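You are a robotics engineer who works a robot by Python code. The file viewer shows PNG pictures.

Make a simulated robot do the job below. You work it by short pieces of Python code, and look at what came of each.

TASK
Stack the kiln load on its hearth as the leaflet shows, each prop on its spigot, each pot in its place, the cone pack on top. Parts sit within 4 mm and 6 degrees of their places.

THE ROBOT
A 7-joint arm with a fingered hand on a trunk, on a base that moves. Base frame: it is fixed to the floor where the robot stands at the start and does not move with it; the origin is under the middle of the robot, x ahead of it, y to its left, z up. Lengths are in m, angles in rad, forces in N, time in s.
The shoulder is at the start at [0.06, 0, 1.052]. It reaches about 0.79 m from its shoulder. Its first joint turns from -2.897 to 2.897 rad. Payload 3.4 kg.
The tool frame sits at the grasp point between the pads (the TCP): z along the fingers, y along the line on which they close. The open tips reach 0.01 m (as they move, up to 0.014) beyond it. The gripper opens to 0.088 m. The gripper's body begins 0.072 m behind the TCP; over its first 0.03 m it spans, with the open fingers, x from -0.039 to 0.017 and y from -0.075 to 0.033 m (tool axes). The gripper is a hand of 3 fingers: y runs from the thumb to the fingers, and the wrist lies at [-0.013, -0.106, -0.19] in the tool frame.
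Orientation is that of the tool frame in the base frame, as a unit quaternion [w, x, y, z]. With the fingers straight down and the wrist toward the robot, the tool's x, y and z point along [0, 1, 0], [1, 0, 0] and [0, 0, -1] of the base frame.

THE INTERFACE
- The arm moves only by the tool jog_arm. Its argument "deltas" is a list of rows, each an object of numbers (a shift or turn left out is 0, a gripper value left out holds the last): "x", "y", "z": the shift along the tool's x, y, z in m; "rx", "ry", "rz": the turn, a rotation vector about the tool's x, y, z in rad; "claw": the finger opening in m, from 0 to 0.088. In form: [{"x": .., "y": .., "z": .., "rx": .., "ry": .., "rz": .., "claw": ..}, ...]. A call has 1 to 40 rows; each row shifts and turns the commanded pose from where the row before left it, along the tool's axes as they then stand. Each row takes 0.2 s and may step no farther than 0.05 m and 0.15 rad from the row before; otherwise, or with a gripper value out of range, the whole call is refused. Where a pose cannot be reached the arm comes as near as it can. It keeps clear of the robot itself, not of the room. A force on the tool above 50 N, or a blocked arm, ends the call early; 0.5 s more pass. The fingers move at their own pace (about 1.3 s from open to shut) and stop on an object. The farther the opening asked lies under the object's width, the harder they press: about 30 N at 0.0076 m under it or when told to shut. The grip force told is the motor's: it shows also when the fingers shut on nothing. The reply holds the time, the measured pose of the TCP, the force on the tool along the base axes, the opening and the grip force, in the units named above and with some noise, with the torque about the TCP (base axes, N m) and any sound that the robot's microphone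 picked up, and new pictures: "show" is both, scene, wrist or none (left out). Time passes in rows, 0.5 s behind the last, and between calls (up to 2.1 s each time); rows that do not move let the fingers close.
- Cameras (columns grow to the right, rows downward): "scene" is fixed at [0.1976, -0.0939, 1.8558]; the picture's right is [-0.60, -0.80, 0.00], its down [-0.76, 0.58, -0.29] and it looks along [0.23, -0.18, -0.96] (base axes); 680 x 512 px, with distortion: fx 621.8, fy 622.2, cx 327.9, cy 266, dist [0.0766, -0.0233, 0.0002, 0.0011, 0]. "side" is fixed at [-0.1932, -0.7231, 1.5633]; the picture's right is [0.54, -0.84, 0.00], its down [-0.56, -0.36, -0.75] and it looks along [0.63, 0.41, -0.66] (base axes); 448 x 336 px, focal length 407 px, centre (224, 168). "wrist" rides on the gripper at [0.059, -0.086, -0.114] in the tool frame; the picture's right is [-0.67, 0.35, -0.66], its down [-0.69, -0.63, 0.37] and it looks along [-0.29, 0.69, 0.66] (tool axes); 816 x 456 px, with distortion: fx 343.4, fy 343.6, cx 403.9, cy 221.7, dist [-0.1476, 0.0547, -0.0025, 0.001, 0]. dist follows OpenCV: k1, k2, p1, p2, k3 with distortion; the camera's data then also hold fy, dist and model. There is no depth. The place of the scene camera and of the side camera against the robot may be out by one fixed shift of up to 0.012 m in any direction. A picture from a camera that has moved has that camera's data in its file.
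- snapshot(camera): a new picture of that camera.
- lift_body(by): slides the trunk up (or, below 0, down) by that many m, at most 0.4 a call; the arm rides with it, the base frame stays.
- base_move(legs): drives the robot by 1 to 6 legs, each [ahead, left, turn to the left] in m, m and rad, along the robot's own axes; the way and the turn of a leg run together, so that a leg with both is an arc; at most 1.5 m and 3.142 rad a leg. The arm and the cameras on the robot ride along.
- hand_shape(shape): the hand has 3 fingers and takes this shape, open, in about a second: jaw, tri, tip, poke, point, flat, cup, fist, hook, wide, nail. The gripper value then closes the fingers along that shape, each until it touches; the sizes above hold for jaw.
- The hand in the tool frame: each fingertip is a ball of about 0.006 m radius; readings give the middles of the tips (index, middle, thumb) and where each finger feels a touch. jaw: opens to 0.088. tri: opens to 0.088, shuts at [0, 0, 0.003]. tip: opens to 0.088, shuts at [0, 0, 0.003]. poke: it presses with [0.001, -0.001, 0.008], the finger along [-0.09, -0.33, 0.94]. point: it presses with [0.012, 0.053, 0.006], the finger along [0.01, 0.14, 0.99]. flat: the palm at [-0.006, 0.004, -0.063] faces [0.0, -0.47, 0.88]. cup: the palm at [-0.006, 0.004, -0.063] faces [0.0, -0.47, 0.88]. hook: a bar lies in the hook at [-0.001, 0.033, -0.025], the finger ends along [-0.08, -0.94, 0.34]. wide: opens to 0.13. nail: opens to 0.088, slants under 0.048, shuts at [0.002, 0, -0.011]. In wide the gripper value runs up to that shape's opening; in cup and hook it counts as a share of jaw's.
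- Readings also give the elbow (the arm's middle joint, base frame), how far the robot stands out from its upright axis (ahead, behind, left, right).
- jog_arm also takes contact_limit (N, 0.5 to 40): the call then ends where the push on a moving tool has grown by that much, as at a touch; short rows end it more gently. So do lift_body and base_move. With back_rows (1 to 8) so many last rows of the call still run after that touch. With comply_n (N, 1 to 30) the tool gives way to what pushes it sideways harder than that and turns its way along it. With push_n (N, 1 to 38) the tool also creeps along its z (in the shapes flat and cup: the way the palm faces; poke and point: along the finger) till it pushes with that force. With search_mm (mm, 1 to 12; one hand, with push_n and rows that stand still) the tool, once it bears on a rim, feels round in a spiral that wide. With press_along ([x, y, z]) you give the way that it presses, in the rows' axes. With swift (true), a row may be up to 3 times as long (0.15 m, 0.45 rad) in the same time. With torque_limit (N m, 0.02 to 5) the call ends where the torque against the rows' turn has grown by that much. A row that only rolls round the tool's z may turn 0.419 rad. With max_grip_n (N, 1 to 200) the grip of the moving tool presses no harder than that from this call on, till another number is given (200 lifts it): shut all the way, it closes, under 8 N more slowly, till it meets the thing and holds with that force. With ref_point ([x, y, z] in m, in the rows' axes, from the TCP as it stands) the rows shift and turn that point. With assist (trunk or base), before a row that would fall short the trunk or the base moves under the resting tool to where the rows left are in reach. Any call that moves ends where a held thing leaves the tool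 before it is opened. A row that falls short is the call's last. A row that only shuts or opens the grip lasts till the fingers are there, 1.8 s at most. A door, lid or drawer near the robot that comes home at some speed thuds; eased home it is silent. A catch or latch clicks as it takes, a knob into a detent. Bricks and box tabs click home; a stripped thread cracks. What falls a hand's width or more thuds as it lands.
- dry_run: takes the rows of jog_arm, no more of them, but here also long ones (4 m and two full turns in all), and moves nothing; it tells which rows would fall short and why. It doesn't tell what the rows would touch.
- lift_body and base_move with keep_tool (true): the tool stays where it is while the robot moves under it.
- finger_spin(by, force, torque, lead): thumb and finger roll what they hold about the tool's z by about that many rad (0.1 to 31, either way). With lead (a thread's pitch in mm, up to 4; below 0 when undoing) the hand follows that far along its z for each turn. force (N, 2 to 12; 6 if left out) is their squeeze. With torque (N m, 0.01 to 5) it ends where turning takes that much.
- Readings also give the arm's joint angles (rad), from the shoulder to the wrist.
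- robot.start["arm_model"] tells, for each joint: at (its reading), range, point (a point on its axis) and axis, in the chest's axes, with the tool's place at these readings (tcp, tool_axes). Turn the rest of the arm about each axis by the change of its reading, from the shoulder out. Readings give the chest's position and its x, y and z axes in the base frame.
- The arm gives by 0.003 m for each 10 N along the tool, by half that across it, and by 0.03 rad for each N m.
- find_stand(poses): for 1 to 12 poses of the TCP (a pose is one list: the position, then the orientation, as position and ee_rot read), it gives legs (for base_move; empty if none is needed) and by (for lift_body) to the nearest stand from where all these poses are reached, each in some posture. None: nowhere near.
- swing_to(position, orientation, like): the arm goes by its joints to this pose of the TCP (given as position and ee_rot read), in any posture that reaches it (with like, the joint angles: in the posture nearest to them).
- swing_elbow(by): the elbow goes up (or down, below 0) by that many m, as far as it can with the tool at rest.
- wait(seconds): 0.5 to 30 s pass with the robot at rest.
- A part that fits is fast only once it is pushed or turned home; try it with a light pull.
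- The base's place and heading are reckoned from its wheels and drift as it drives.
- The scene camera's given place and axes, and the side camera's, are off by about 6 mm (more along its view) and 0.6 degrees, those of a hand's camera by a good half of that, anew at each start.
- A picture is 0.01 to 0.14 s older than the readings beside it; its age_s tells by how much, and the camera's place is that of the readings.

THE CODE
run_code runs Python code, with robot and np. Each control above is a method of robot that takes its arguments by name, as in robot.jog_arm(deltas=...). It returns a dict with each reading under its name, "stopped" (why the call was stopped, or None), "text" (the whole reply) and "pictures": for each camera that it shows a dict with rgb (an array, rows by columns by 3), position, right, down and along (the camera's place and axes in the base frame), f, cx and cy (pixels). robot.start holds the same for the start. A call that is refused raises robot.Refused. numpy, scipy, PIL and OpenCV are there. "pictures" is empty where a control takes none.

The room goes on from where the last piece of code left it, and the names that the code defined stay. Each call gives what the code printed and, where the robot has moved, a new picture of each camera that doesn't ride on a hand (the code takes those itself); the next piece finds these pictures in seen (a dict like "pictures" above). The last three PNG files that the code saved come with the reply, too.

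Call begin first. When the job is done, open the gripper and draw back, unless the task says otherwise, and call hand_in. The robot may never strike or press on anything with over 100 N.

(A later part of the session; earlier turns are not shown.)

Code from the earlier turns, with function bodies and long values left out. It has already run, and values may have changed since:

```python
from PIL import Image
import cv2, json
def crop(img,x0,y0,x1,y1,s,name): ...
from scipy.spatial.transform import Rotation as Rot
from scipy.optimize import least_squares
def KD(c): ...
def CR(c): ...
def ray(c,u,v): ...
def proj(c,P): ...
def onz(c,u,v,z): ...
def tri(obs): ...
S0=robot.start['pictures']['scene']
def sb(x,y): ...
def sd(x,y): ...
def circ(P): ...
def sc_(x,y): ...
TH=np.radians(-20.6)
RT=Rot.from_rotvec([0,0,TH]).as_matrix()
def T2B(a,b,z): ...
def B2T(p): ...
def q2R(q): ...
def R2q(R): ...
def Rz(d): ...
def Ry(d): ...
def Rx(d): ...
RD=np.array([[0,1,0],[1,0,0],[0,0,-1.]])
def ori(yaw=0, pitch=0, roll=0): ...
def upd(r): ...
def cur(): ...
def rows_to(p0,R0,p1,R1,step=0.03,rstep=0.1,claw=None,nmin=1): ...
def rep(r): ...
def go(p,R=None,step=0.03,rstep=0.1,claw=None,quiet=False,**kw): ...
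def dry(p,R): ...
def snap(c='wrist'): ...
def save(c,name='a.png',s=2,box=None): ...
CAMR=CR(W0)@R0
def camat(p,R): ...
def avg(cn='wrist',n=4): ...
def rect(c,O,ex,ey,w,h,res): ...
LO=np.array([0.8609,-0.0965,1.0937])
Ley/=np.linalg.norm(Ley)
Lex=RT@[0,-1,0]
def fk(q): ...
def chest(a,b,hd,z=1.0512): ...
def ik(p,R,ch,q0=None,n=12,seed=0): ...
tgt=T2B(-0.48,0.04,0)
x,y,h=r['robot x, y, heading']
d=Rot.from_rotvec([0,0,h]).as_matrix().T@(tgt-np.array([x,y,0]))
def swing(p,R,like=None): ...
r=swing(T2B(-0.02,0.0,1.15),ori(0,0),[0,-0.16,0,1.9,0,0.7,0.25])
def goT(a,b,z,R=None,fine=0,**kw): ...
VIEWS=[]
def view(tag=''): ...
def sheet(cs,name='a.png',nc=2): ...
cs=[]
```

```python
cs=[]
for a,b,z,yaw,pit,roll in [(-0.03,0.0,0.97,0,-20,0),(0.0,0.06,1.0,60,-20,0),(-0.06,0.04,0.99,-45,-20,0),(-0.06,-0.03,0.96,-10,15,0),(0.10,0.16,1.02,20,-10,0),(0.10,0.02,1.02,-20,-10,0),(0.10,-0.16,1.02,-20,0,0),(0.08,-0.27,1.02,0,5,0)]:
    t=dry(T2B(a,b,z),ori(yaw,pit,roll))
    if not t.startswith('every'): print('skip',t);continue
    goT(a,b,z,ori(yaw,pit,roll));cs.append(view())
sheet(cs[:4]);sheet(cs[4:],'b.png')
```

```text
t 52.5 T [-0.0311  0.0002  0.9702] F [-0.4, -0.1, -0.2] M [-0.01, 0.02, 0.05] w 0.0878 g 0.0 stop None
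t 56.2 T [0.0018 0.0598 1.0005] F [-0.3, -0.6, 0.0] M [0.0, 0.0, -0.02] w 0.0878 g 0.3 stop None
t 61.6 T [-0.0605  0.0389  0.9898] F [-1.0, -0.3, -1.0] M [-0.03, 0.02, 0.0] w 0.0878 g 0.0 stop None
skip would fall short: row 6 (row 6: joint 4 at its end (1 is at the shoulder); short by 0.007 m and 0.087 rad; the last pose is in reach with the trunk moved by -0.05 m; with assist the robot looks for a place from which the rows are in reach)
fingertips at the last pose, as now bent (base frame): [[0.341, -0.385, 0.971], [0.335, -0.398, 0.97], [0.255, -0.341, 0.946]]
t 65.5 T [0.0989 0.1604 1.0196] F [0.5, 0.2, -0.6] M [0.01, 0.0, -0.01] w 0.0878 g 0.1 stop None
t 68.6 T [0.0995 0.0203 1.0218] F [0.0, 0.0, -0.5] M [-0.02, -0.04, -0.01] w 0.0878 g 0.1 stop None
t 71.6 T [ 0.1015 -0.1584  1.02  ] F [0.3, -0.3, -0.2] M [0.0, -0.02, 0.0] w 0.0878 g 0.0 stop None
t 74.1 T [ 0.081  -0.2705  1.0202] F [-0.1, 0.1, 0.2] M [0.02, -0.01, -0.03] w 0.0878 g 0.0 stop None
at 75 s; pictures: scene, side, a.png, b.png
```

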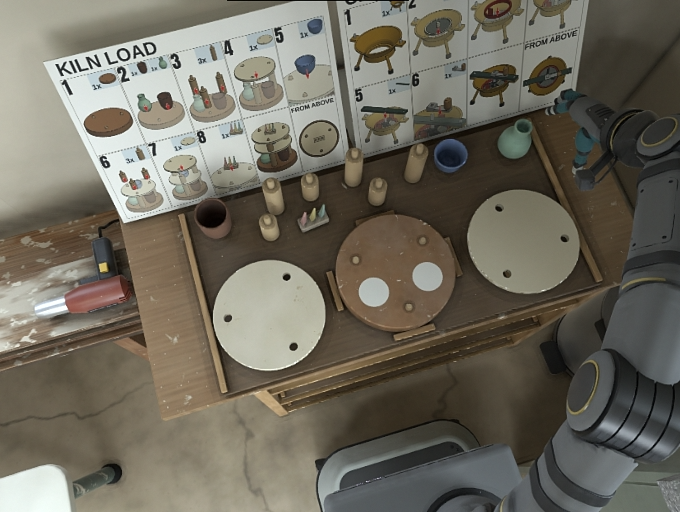

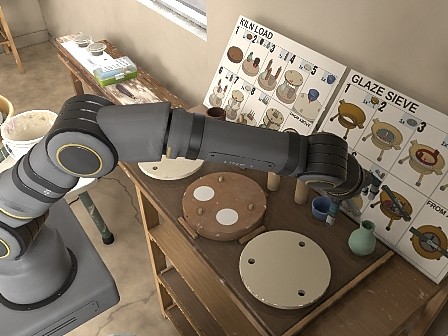

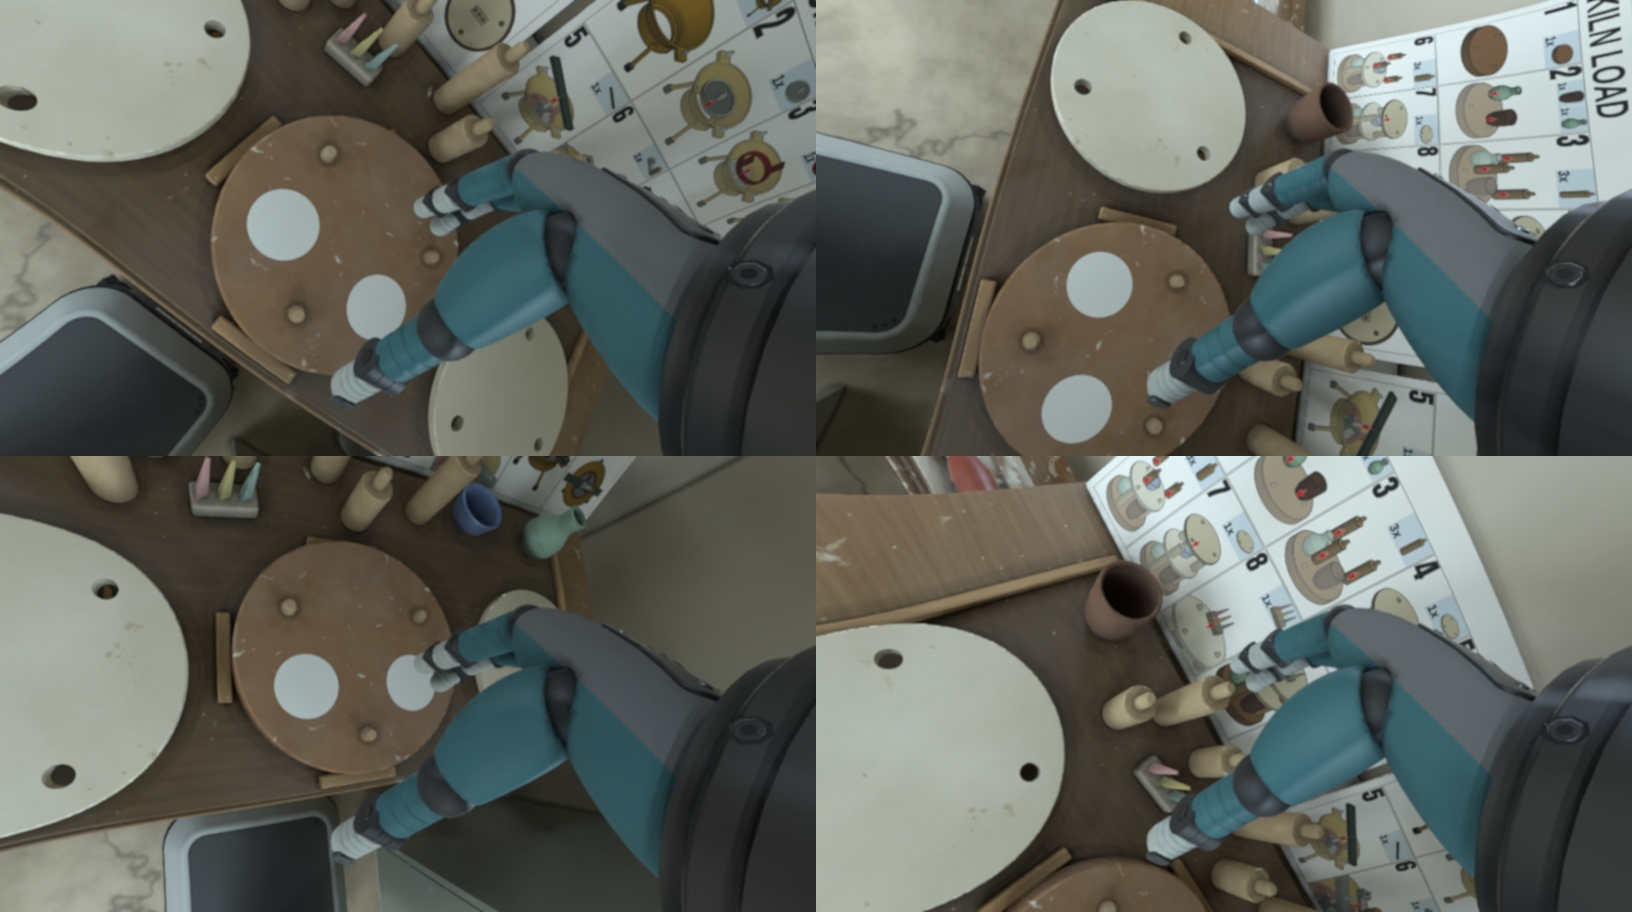

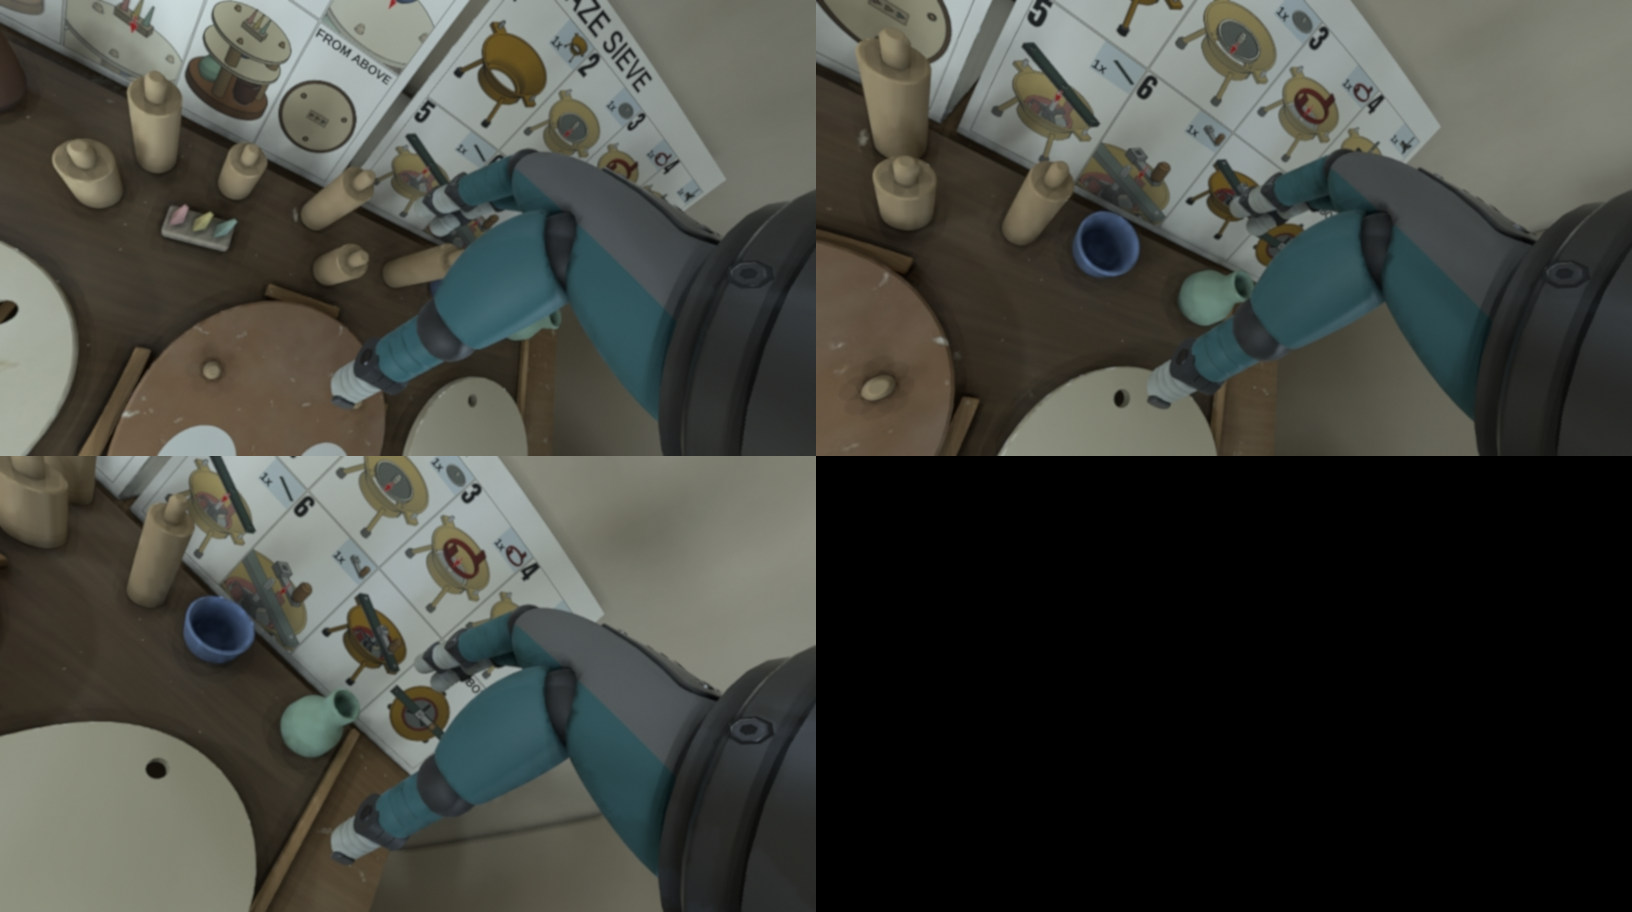

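```python
from scipy.ndimage import map_coordinates,gaussian_filter
HM=np.zeros((456,816),np.uint8)
cv2.fillPoly(HM,[np.array([(322,385),(345,352),(425,298),(432,268),(450,245),(424,238),(408,205),(425,180),(510,145),(545,145),(620,165),(725,225),(770,197),(816,185),(816,456),(655,456),(650,420),(600,370),(562,315),(475,360),(400,400),(340,415)])],1)
def edgepts(c,P,Pout,chan,sr=6,sign=-1,mask=HM,ming=3):
    uv=proj(c,P);n=proj(c,Pout)-uv;n/=np.linalg.norm(n,axis=1)[:,None]
    s=np.arange(-sr,sr+.01,0.25);out=[];H,W=chan.shape
    Q=(P-c['position'])@CR(c).T
    for i in range(len(uv)):
        if Q[i,2]<0.02 or np.hypot(Q[i,0],Q[i,1])>1.7*Q[i,2]: continue
        xy=uv[i]+s[:,None]*n[i]
        if xy.min()<1 or xy[:,0].max()>W-2 or xy[:,1].max()>H-2: continue
        if mask is not None and mask.shape==chan.shape and mask[xy[:,1].astype(int),xy[:,0].astype(int)].any(): continue
        v=map_coordinates(chan,[xy[:,1],xy[:,0]],order=1);g=np.gradient(gaussian_filter(v,2))*4
        g=np.abs(g) if sign==0 else g*sign
        k=np.argmax(g)
        if k<3 or k>len(s)-4 or g[k]<ming: continue
        wgt=np.clip(g[max(0,k-8):k+9]-0.5*g[k],0,None);ss=(wgt*s[max(0,k-8):k+9]).sum()/wgt.sum()
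        out.append(uv[i]+ss*n[i])
    return np.array(out).reshape(-1,2)
def circP(cn,r,n=48):
    t=np.arange(n)*2*np.pi/n;return cn+r*np.c_[np.cos(t),np.sin(t),0*t]
def rays(c,uv):
    K,D=KD(c)
    p=cv2.undistortPointsIter(np.array(uv,float).reshape(-1,1,2),K,D,None,None,(3,100,1e-10))[:,0]
    return np.c_[p,np.ones(len(p))]
def onzs(c,uv,z):
    d=rays(c,uv)@CR(c);return c['position']+d*((z-c['position'][2])/d[:,2])[:,None]
def corr(c,x):
    c2=dict(c);M=CR(c);c2['position']=np.array(c['position'])+M.T@x[:3]
    M2=Rot.from_rotvec(x[3:6]).as_matrix()@M;c2['right'],c2['down'],c2['along']=M2;return c2
def lin(c,ch=2): return (c['rgb'][...,ch].astype(float))
PADS=[np.array([0.3571,-0.3078,0.874]),np.array([0.3252,-0.3942,0.874])]
for i,c in enumerate(VIEWS):
    for k,P in enumerate(PADS):
        e=edgepts(c,circP(P,0.025),circP(P,0.026),lin(c),sr=22,ming=12)
        if len(e)>15:
            cc,rr,sd_=circ(onzs(c,e,0.874));print(i,k,len(e),B2T([*cc,0])[:2],round(rr,4),round(sd_,4))
```

```text
0 0 48 [-0.023   0.0466] 0.0244 0.0
0 1 48 [-0.023  -0.0442] 0.0245 0.0
1 0 17 [-0.023  0.044] 0.0244 0.0
1 1 48 [-0.0228 -0.0467] 0.0244 0.0
2 0 48 [-0.0228  0.0485] 0.0243 0.0
2 1 48 [-0.0227 -0.042 ] 0.0243 0.0
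3 0 48 [-0.0215  0.0465] 0.0245 0.0
3 1 48 [-0.0215 -0.0444] 0.0245 0.0
4 0 48 [-0.0224  0.0492] 0.0243 0.0
4 1 27 [-0.0224 -0.0411] 0.0243 0.0
5 0 48 [-0.0239  0.0519] 0.0243 0.0
5 1 34 [-0.0239 -0.0381] 0.0242 0.0
6 0 48 [-0.0239  0.0478] 0.0244 0.0
6 1 24 [-0.0239 -0.0426] 0.0244 0.0
at 75 s; pictures: none, as the robot has not moved
```

```python
OBS=[]
for i,c in enumerate(VIEWS):
    for k,P in enumerate(PADS):
        e=edgepts(c,circP(P,0.025),circP(P,0.026),lin(c),sr=22,ming=12)
        if len(e)>15: OBS.append((i,k,rays(c,e)))
# SIFT on leaflet plane
sift=cv2.SIFT_create(contrastThreshold=0.02);LF=[];res=0.0007
for i,c in enumerate(VIEWS):
    im=rect(c,LO,Lex,Ley,0.86,0.29,res)
    cm=dict(c);cm['rgb']=np.dstack([(1-HM)*255]*3).astype(np.uint8)
    m=cv2.erode((rect(cm,LO,Lex,Ley,0.86,0.29,res)[...,0]>200).astype(np.uint8),np.ones((15,15)))
    g=cv2.cvtColor(im,cv2.COLOR_RGB2GRAY);g=cv2.normalize(g,None,0,255,cv2.NORM_MINMAX)
    LF.append((g,m))
ref=cv2.cvtColor(rect(S0,LO,Lex,Ley,0.86,0.29,res),cv2.COLOR_RGB2GRAY)
pairs=[]
kd=[sift.detectAndCompute(g,m) for g,m in LF]
bf=cv2.BFMatcher()
for i in range(len(LF)):
    for j in range(i+1,len(LF)):
        if kd[i][1] is None or kd[j][1] is None or len(kd[j][0])<3: continue
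        ms=[a for a,b in bf.knnMatch(kd[i][1],kd[j][1],k=2) if a.distance<0.7*b.distance]
        A=np.array([kd[i][0][m.queryIdx].pt for m in ms]).reshape(-1,2);B=np.array([kd[j][0][m.trainIdx].pt for m in ms]).reshape(-1,2)
        ok=np.linalg.norm(A-B,axis=1)<30
        if ok.sum()<10: continue
        Hm,inl=cv2.findHomography(A[ok],B[ok],cv2.RANSAC,1.0);inl=inl[:,0]>0
        A=A[ok][inl][:40];B=B[ok][inl][:40]
        f=lambda A,c: rays(c,proj(c,LO+A[:,:1]*res*Lex+A[:,1:]*res*Ley))
        pairs.append((i,j,f(A,VIEWS[i]),f(B,VIEWS[j])))
print(len(pairs),sum(len(p[2]) for p in pairs))
Ln=np.cross(Lex,Ley);Ln/=np.linalg.norm(Ln)
def resid(x,usel=True,pv=False):
    out=[];cs=[corr(c,x[:6]+(x[15+6*i:21+6*i] if pv else 0)) for i,c in enumerate(VIEWS)];Ms=[CR(c) for c in cs]
    for i,k,d in OBS:
        c=cs[i];dd=d@Ms[i];P=c['position']+dd*((x[10]-c['position'][2])/dd[:,2])[:,None]
        out.append((np.linalg.norm(P[:,:2]-x[6+2*k:8+2*k],axis=1)-x[11])*1000)
    n=Ln+x[12]*Lex+x[13]*Ley
    if usel:
      for i,j,a,b in pairs:
        Ps=[]
        for ii,d in((i,a),(j,b)):
            c=cs[ii];dd=d@Ms[ii];Ps.append(c['position']+dd*(((LO-c['position'])@n+x[14])/(dd@n))[:,None])
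        D=Ps[0]-Ps[1];out.append(np.r_[D@Lex,D@Ley]*400)
    if pv: out.append((x[15:].reshape(-1,6)/np.array([3e-4]*3+[1.5e-3]*3)).ravel()*0.3)
    return np.concatenate(out)
x0=np.r_[np.zeros(6),PADS[0][:2],PADS[1][:2],0.874,0.0245,0,0,0]
for usel in (False,True):
    o=least_squares(resid,x0,args=(usel,),x_scale=0.001,loss='soft_l1',f_scale=0.5);print(o.x,np.std(o.fun),B2T([*o.x[6:8],0]),B2T([*o.x[8:10],0]))
o2=least_squares(resid,np.r_[o.x,np.zeros(6*len(VIEWS))],args=(True,True),x_scale=0.001,loss='soft_l1',f_scale=0.5,max_nfev=15);print(o2.x[:15],np.std(o2.fun),B2T([*o2.x[6:8],0]),B2T([*o2.x[8:10],0]));print(o2.x[15:].reshape(-1,6))
```

```text
45 1423
[-0.0026  0.0003 -0.0035  0.0067 -0.0034  0.0023  0.3583 -0.3047  0.3255 -0.3921  0.867   0.0251  0.      0.      0.    ] 0.39185519397223206 [-0.0249  0.0487  0.    ] [-0.0249 -0.0447  0.    ]
[-0.0011  0.0011 -0.0027  0.0091 -0.0007 -0.0047  0.3585 -0.3055  0.3251 -0.3926  0.867   0.0251  0.0137  0.0095  0.0175] 0.3741630149608238 [-0.0244  0.048   0.    ] [-0.025  -0.0453  0.    ]
[-0.0012  0.0008 -0.0031  0.0073  0.0006 -0.0023  0.3587 -0.3048  0.3254 -0.3922  0.8668  0.0252  0.0038 -0.0024  0.01  ] 0.09531099269663611 [-0.0245  0.0487  0.    ] [-0.0249 -0.0448  0.    ]
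[[-0.0002 -0.0003 -0.     -0.0006  0.0004 -0.0005]
 [ 0.      0.0002 -0.0004 -0.     -0.0005  0.0008]
 [ 0.0002 -0.0003 -0.0001 -0.0003 -0.0009 -0.0004]
 [ 0.0001  0.0003 -0.0002  0.0001 -0.0012 -0.0001]
 [ 0.0001  0.0001  0.0006  0.0013  0.0011 -0.0003]
 [ 0.     -0.0002 -0.0004 -0.0001 -0.0008 -0.0007]
 [-0.0002 -0.0005  0.0001 -0.0027  0.0005 -0.0013]
 [-0.0001  0.0002 -0.0001  0.0002  0.0015 -0.0001]
 [ 0.0001  0.0004  0.      0.0038  0.      0.0003]
 [-0.0002  0.      0.0001  0.0001  0.0019  0.001 ]
 [ 0.0002 -0.      0.0004 -0.0009 -0.0019  0.0014]]
at 75 s; pictures: none, as the robot has not moved
```

```python
XC=o2.x[:6].copy()
goT(0.03,0.0,1.0,ori(0,0),claw=0.0)
r=goT(0.03,0.0,0.895,ori(0,0))
wc=view('closed');print(r['fingertips'])
r=upd(robot.jog_arm(deltas=[{'z':0.002}]*15,contact_limit=2.5));print(r['text'])
r=upd(robot.wait(seconds=0.5));rep(r)
wt=view('touch')
def draw(c,Ps,s=3,box=None,col=(255,0,0),im=None,rad=1):
    if box is None: box=(0,0,c['rgb'].shape[1],c['rgb'].shape[0])
    if im is None: im=cv2.resize(c['rgb'][box[1]:box[3],box[0]:box[2]],None,fx=s,fy=s,interpolation=cv2.INTER_CUBIC)
    Ps=np.atleast_2d(Ps);Q=(Ps-c['position'])@CR(c).T;Ps=Ps[(Q[:,2]>0.01)&(np.hypot(Q[:,0],Q[:,1])<1.8*Q[:,2])]
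    if len(Ps):
      for u,v in proj(c,Ps): cv2.circle(im,(int(round(((u-box[0]+.5)*s-.5)*16)),int(round(((v-box[1]+.5)*s-.5)*16))),rad*16,col,-1,cv2.LINE_AA,4)
    return im
def sphP(c,P,r,n=24):
    d=P-c['position'];d/=np.linalg.norm(d);a=np.cross(d,[0.1,0.2,1]);a/=np.linalg.norm(a);b=np.cross(d,a);t=np.arange(n)*2*np.pi/n
    return P+r*(np.outer(np.cos(t),a)+np.outer(np.sin(t),b))
c=corr(wc,XC)
im=draw(c,np.vstack([sphP(c,c['tcp']+c['R']@t,0.006) for t in np.array(c['tips'])]),5,(300,180,560,400));Image.fromarray(im).save('a.png')
r=goT(0.03,0.0,0.93,ori(0,0))
```

```text
t 77.7 T [ 0.0282 -0.0033  1.0008] F [0.0, -1.0, 0.0] M [0.03, 0.01, -0.02] w 0.0165 g 0.0 stop None
t 79.2 T [0.0293 0.0001 0.8938] F [-0.7, -0.4, 0.7] M [0.03, 0.01, 0.01] w 0.0 g 30.2 stop None
[[0.005, -0.0042, 0.0007], [-0.0089, -0.0001, 0.0023], [-0.0017, 0.0003, -0.0001]]
t: 83.6
position: [0.3927, -0.3681, 0.8705]
ee_rot: [-0.002, 0.822, 0.569, -0.001]
wrist_force: [0.6, -0.2, 1.2]
wrist_torque: [-0.02, 0.01, -0.01]
gripper_width: 0.0
grasp_force: 30.3
shape: jaw
fingertips: [[0.005, -0.0042, 0.0007], [-0.0089, -0.0001, 0.0023], [-0.0017, 0.0003, -0.0001]]
joint angles: [0.342, 0.38, 0.237, 2.093, 0.197, 0.045, -0.353]
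elbow: [0.0872, -0.2541, 1.284]
joints allow a turn about the tool's z of: [0.0, -3.316]
trunk travel left (down, up): [-0.525, 0.065]
robot x, y, heading: [-0.0716, -0.1558, -0.37]
stands out: [0.546, 0.277, 0.277, 0.27]
chest position: [-0.0715, -0.156, 1.0512]
chest axes: [[0.9326, -0.3608, 0.0003], [0.3608, 0.9326, -0.0004], [-0.0002, 0.0005, 1.0]]
stopped in row 14: the force on the tool changed by as much as was asked; the commanded pose now lies on the row's line, as far along as the tool got
t 84.1 T [0.0297 0.0012 0.8705] F [0.6, 1.1, 0.9] M [-0.04, -0.01, -0.05] w 0.0 g 29.8 stop None
t 86.1 T [0.0301 0.001  0.929 ] F [0.4, 0.7, -0.6] M [0.0, 0.0, -0.01] w 0.0 g 29.9 stop None
at 86 s; pictures: scene, side, a.png
```

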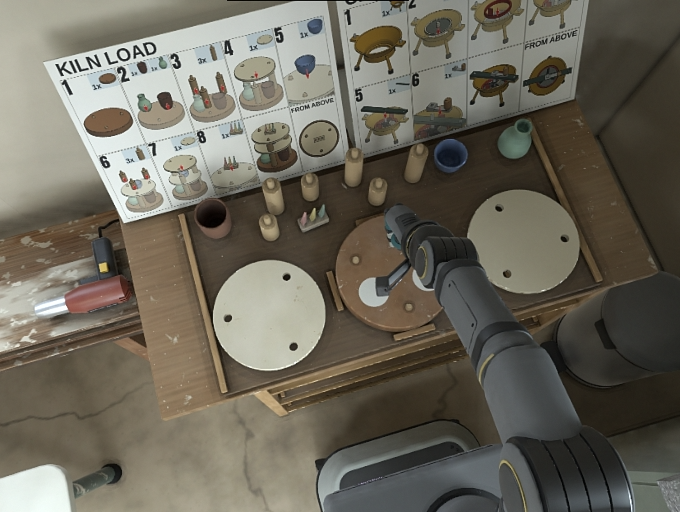

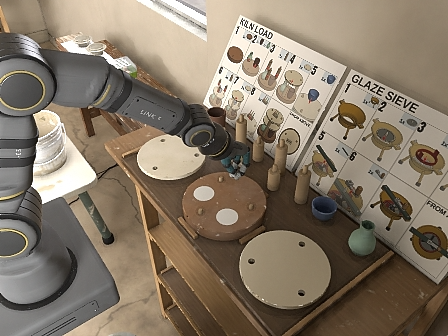

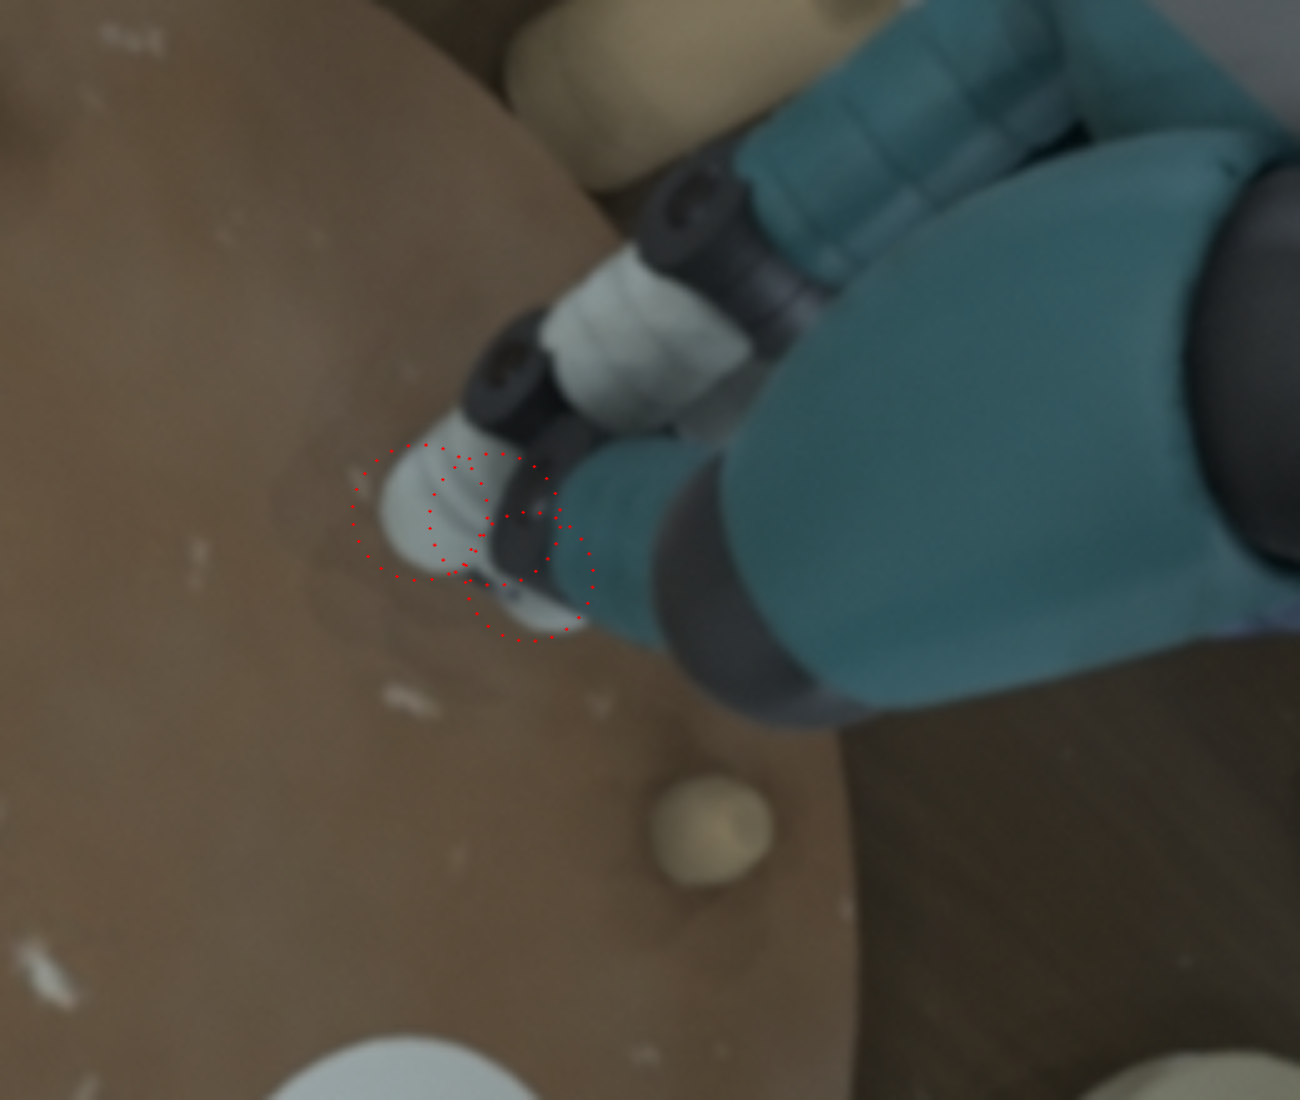

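```python
goT(0.03,0.0,0.882,ori(0,0))
def meanF(s=1.0):
    r=upd(robot.wait(seconds=s));return r
for i in range(14):
    r=upd(robot.jog_arm(deltas=[{'z':0.001}]));r=meanF(1.0)
    print(r['position'][2],r['wrist_force'],r['fingertips'],[ (k,r[k]) for k in r if 'touch' in k])
    if r['wrist_force'][2]>3.5:break
print(r['text'])
wt=view('touch')
r=goT(0.03,0.0,0.93,ori(0,0))
c=corr(wt,XC)
im=draw(c,np.vstack([sphP(c,c['tcp']+c['R']@t,0.006) for t in np.array(c['tips'])]),5,(300,180,560,400));Image.fromarray(im).save('a.png')
```

```text
t 87.1 T [0.0308 0.0005 0.8829] F [-0.4, -0.5, 0.7] M [-0.02, -0.01, 0.01] w 0.0 g 30.2 stop None
0.8812 [-0.4, 0.3, 0.3] [[0.005, -0.0042, 0.0007], [-0.0089, -0.0001, 0.0023], [-0.0017, 0.0003, -0.0001]] []
0.8812 [0.0, -0.5, -1.0] [[0.005, -0.0042, 0.0007], [-0.0089, -0.0001, 0.0023], [-0.0017, 0.0003, -0.0001]] []
0.8793 [0.3, 0.6, -0.3] [[0.005, -0.0042, 0.0007], [-0.0089, -0.0001, 0.0023], [-0.0017, 0.0003, -0.0001]] []
0.8791 [0.3, 0.3, 0.6] [[0.005, -0.0042, 0.0007], [-0.0089, -0.0001, 0.0023], [-0.0017, 0.0003, -0.0001]] []
0.8771 [0.1, -0.3, 0.7] [[0.005, -0.0042, 0.0007], [-0.0089, -0.0001, 0.0023], [-0.0017, 0.0003, -0.0001]] []
0.8757 [-0.1, -0.1, -1.0] [[0.005, -0.0042, 0.0007], [-0.0089, -0.0001, 0.0023], [-0.0017, 0.0003, -0.0001]] []
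0.8757 [-0.2, -0.2, 0.2] [[0.005, -0.0042, 0.0007], [-0.0089, -0.0001, 0.0023], [-0.0017, 0.0003, -0.0001]] []
0.8737 [0.1, 0.0, 1.2] [[0.005, -0.0042, 0.0007], [-0.0089, -0.0001, 0.0023], [-0.0017, 0.0003, -0.0001]] []
0.8735 [-0.4, 0.0, -0.5] [[0.005, -0.0042, 0.0007], [-0.0089, -0.0001, 0.0023], [-0.0017, 0.0003, -0.0001]] []
0.8733 [0.2, -0.7, 0.1] [[0.005, -0.0042, 0.0007], [-0.0089, -0.0001, 0.0023], [-0.0017, 0.0003, -0.0001]] []
0.8713 [0.6, -0.3, 0.2] [[0.005, -0.0042, 0.0007], [-0.0089, -0.0001, 0.0023], [-0.0017, 0.0003, -0.0001]] []
0.8712 [-0.4, 0.8, -0.5] [[0.005, -0.0042, 0.0007], [-0.0089, -0.0001, 0.0023], [-0.0017, 0.0003, -0.0001]] []
0.8708 [0.0, -0.3, 2.6] [[0.005, -0.0042, 0.0007], [-0.0089, -0.0001, 0.0023], [-0.0017, 0.0003, -0.0001]] []
0.8708 [-0.6, 1.6, 3.9] [[0.005, -0.0042, 0.0007], [-0.0089, -0.0001, 0.0023], [-0.0017, 0.0003, -0.0001]] []
t: 108.6
position: [0.3933, -0.3723, 0.8708]
ee_rot: [0.0, 0.822, 0.57, -0.001]
wrist_force: [-0.6, 1.6, 3.9]
mean force: [0.98, 1.64, 4.59]
wrist_torque: [-0.02, 0.03, -0.02]
gripper_width: 0.0
grasp_force: 29.9
shape: jaw
fingertips: [[0.005, -0.0042, 0.0007], [-0.0089, -0.0001, 0.0023], [-0.0017, 0.0003, -0.0001]]
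joint angles: [0.372, 0.389, 0.258, 2.087, 0.202, 0.042, -0.374]
elbow: [0.0842, -0.2607, 1.2809]
trunk travel left (down, up): [-0.525, 0.065]
robot x, y, heading: [-0.0716, -0.1558, -0.368]
stands out: [0.547, 0.277, 0.277, 0.27]
chest position: [-0.0716, -0.1557, 1.0512]
chest axes: [[0.9326, -0.3608, 0.0006], [0.3608, 0.9326, -0.0006], [-0.0003, 0.0008, 1.0]]
t 110.7 T [ 0.029  -0.0007  0.9285] F [1.1, -1.0, 0.7] M [-0.03, 0.0, 0.01] w 0.0 g 30.3 stop None
at 111 s; pictures: scene, side, a.png
```

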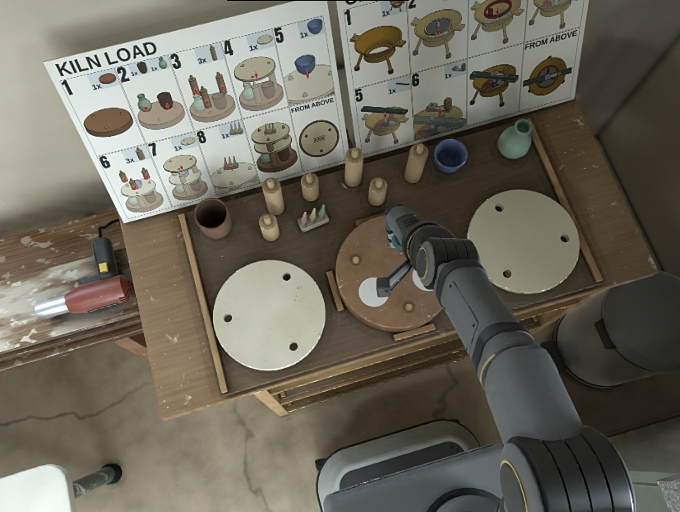

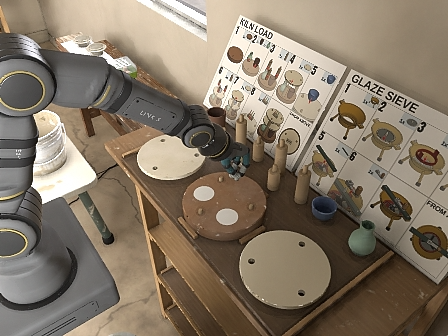

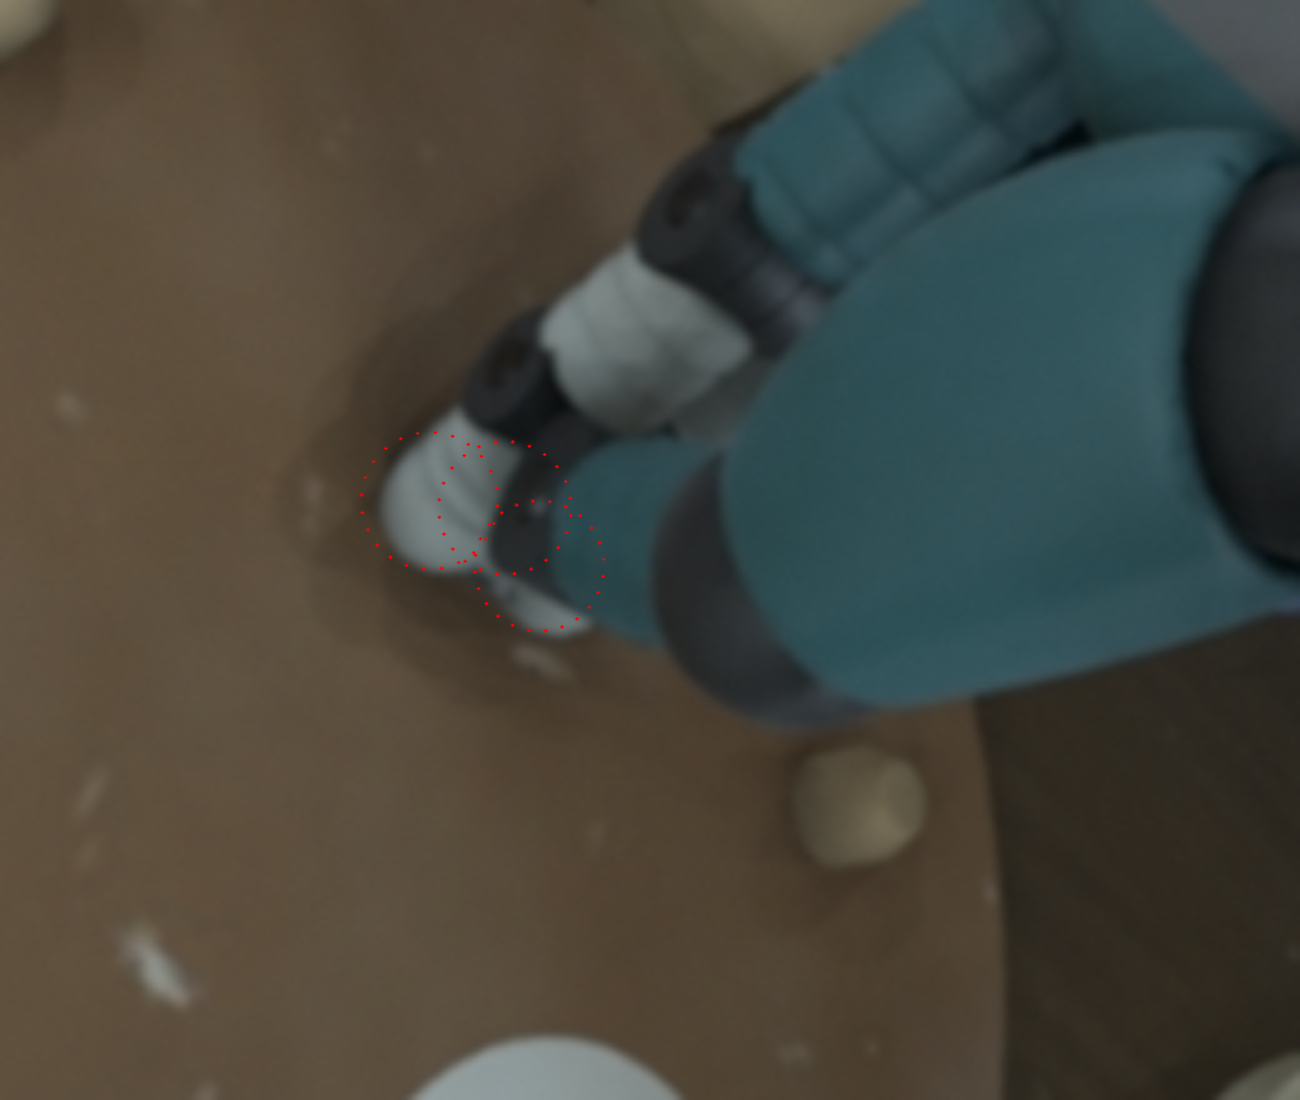

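```python
print(np.array([snap()['position'] for _ in range(4)]));print(np.array([snap()['along'] for _ in range(4)]))
r=goT(0.0,0.0,1.0,ori(0,0),claw=0.088)
def oriT(yaw,pitch,side): return RT@Rz(yaw)@Ry(-pitch)@Rx(side)@RD
cs=[]
for a,b,z,R in [(0.03,0.03,0.97,oriT(0,0,35)),(0.0,-0.06,0.98,oriT(0,-10,-30)),(-0.05,-0.01,1.0,oriT(0,-45,0)),(0.09,-0.06,1.03,oriT(0,25,0)),(0.02,-0.03,0.93,oriT(10,-5,0))]:
    t=dry(T2B(a,b,z),R)
    if not t.startswith('every'): print('skip',t);continue
    goT(a,b,z,R);cs.append(view())
sheet(cs)
```

```text
[[ 0.3328 -0.2841  1.0428]
 [ 0.3328 -0.2841  1.0428]
 [ 0.3328 -0.2841  1.0428]
 [ 0.3328 -0.2841  1.0428]]
[[ 0.5485 -0.5096 -0.663 ]
 [ 0.5485 -0.5096 -0.663 ]
 [ 0.5485 -0.5096 -0.663 ]
 [ 0.5485 -0.5096 -0.663 ]]
t 111.9 T [-0.0005  0.0014  0.9989] F [-0.9, 0.0, -0.3] M [-0.04, 0.01, 0.01] w 0.0862 g 0.1 stop None
t 113.9 T [0.0304 0.0308 0.9701] F [-0.8, 0.4, 0.1] M [0.01, 0.02, 0.0] w 0.0848 g 0.1 stop None
t 117.9 T [ 0.0018 -0.0595  0.9812] F [-0.1, -0.1, 0.4] M [0.06, 0.0, -0.01] w 0.0848 g 0.0 stop None
t 121.0 T [-0.0509 -0.0097  0.9984] F [0.2, -0.5, -0.2] M [-0.04, 0.0, -0.01] w 0.0848 g 0.0 stop None
t 125.2 T [ 0.0896 -0.0602  1.0295] F [0.3, -0.5, -0.8] M [0.02, -0.01, 0.01] w 0.0848 g 0.1 stop None
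t 128.1 T [ 0.0198 -0.0314  0.9308] F [0.1, 0.3, -0.9] M [0.03, -0.02, 0.0] w 0.0848 g 0.1 stop None
at 129 s; pictures: scene, side, a.png
```

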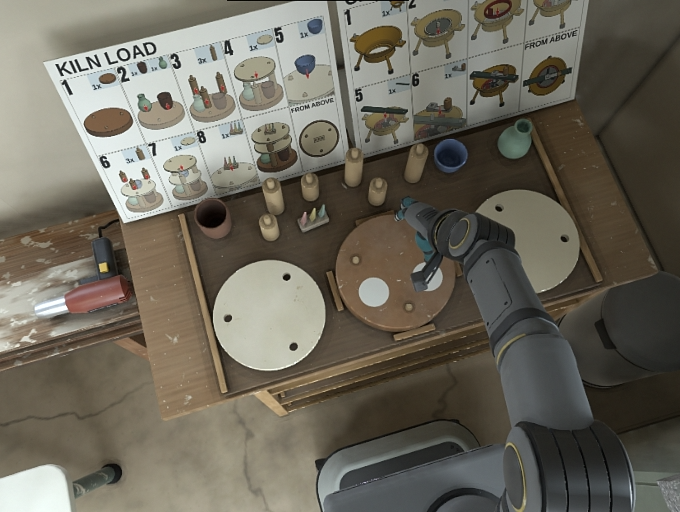

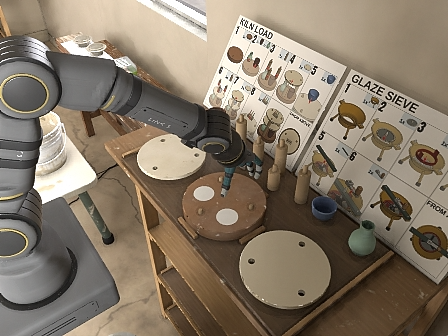

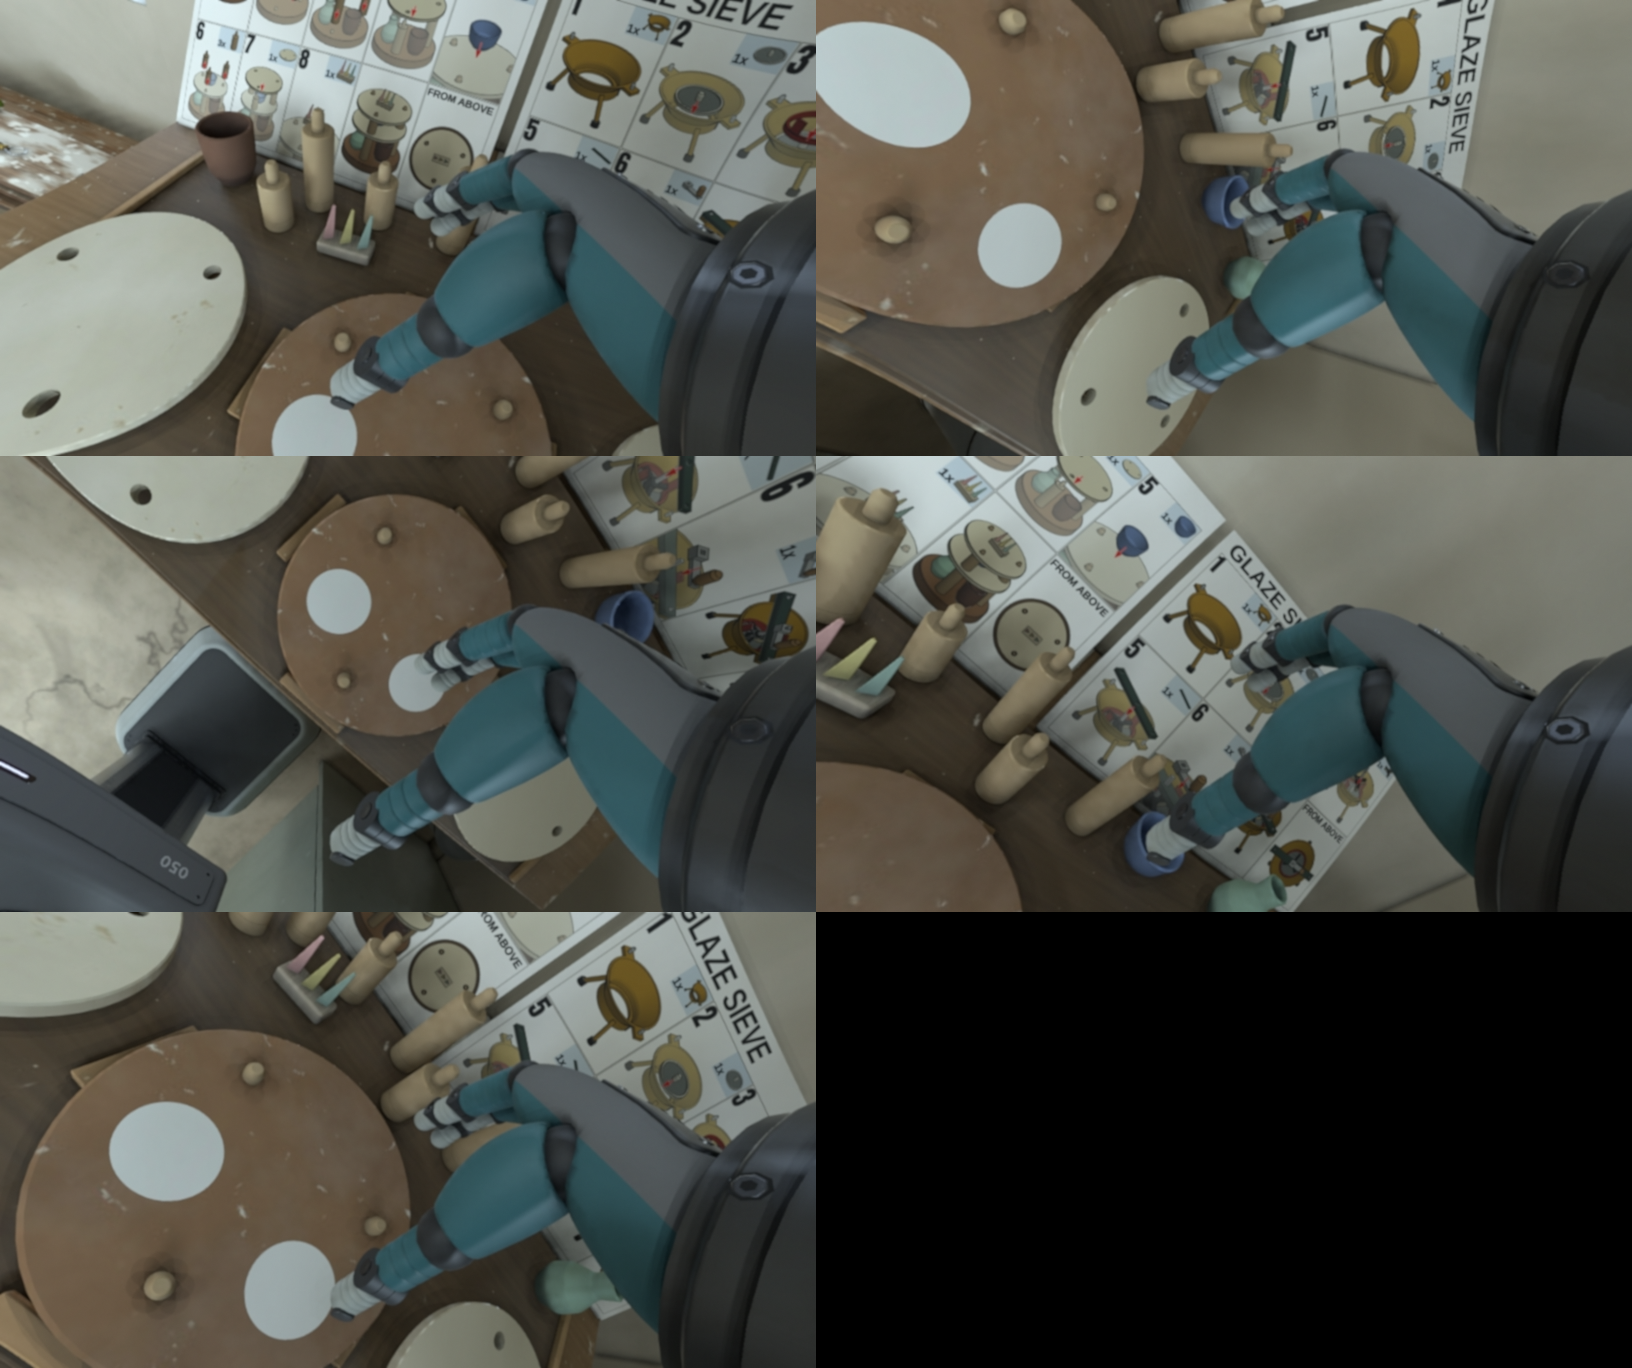

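```python
def view(tag='',n=5,keep=True):
    robot.wait(seconds=0.5);cs=[];ps=[];qs=[]
    for i in range(n):
        r=upd(robot.wait(seconds=0.5));cs.append(snap());ps.append(r['position']);qs.append(q2R(r['ee_rot']))
    c=dict(cs[-1]);c['rgb']=np.mean([x['rgb'].astype(float) for x in cs],0).round().astype(np.uint8)
    for k in ['position','right','down','along']: c[k]=np.mean([x[k] for x in cs],0)
    c['tcp']=np.mean(ps,0);c['R']=Rot.from_matrix(qs).mean().as_matrix();c['tag']=tag;c['q']=r['joint angles'];c['w']=r['gripper_width'];c['tips']=r['fingertips']
    if keep: VIEWS.append(c)
    return c
PADS=[np.array([0.3587,-0.3048,0.8668]),np.array([0.3254,-0.3922,0.8668])]
OBS=[]
for i,c in enumerate(VIEWS):
    if c['tag']: continue
    for k,P in enumerate(PADS):
        e=edgepts(corr(c,XC),circP(P,0.025),circP(P,0.026),lin(c),sr=8,ming=10)
        if len(e)>15: OBS.append((i,k,rays(c,e)))
LF=[]
for i,c in enumerate(VIEWS):
    im=rect(c,LO,Lex,Ley,0.86,0.29,res)
    cm=dict(c);cm['rgb']=np.dstack([(1-HM)*255*(not c['tag'])]*3).astype(np.uint8)
    m=cv2.erode((rect(cm,LO,Lex,Ley,0.86,0.29,res)[...,0]>200).astype(np.uint8),np.ones((15,15)))
    g=cv2.cvtColor(im,cv2.COLOR_RGB2GRAY);g=cv2.normalize(g,None,0,255,cv2.NORM_MINMAX)
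    LF.append((g,m))
kd=[sift.detectAndCompute(g,m) for g,m in LF];pairs=[]
for i in range(len(LF)):
    for j in range(i+1,len(LF)):
        if kd[i][1] is None or kd[j][1] is None or len(kd[j][0])<3: continue
        ms=[a for a,b in bf.knnMatch(kd[i][1],kd[j][1],k=2) if a.distance<0.7*b.distance]
        A=np.array([kd[i][0][m.queryIdx].pt for m in ms]).reshape(-1,2);B=np.array([kd[j][0][m.trainIdx].pt for m in ms]).reshape(-1,2)
        ok=np.linalg.norm(A-B,axis=1)<30
        if ok.sum()<10: continue
        Hm,inl=cv2.findHomography(A[ok],B[ok],cv2.RANSAC,1.0);inl=inl[:,0]>0
        A=A[ok][inl];B=B[ok][inl];st=max(1,len(A)//20);A=A[::st];B=B[::st]
        f=lambda A,c: rays(c,proj(c,LO+A[:,:1]*res*Lex+A[:,1:]*res*Ley))
        pairs.append((i,j,f(A,VIEWS[i]),f(B,VIEWS[j])))
NV=len(VIEWS)
def resid2(x,wz):
    r=resid(x,True,True);r[-6*NV:]=(x[15:].reshape(-1,6)/np.array([5e-4]*3+[1.5e-3]*3)).ravel()*0.4
    return np.r_[r,(x[10]-0.8637)*wz]
for wz in (0,3000):
    o3=least_squares(resid2,np.r_[o2.x[:15],np.zeros(6*NV)],args=(wz,),x_scale=0.001,loss='soft_l1',f_scale=0.7,max_nfev=12);print(o3.x[:15],o3.cost,B2T([*o3.x[6:8],0]),B2T([*o3.x[8:10],0]),'tool',CAMR.T@o3.x[:3]);print(o3.x[15:].reshape(-1,6).std(0))
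    if wz==0:o3a=o3
```

```text
[-0.0027  0.0016 -0.0003  0.0057  0.0017 -0.0004  0.359  -0.305   0.3259 -0.3925  0.8635  0.0252  0.0009 -0.0035  0.0113] 23.67640628747399 [-0.0241  0.0486  0.    ] [-0.0244 -0.0449  0.    ] tool [ 0.0008 -0.0021  0.0022]
[0.0003 0.0003 0.0004 0.0008 0.001  0.0006]
[-0.0026  0.0016 -0.0004  0.0059  0.0016 -0.0006  0.359  -0.305   0.3258 -0.3925  0.8637  0.0251  0.0014 -0.0033  0.0114] 23.692162170922543 [-0.0241  0.0486  0.    ] [-0.0244 -0.0449  0.    ] tool [ 0.0008 -0.0022  0.0021]
[0.0003 0.0004 0.0004 0.0008 0.001  0.0006]
at 129 s; pictures: none, as the robot has not moved
```

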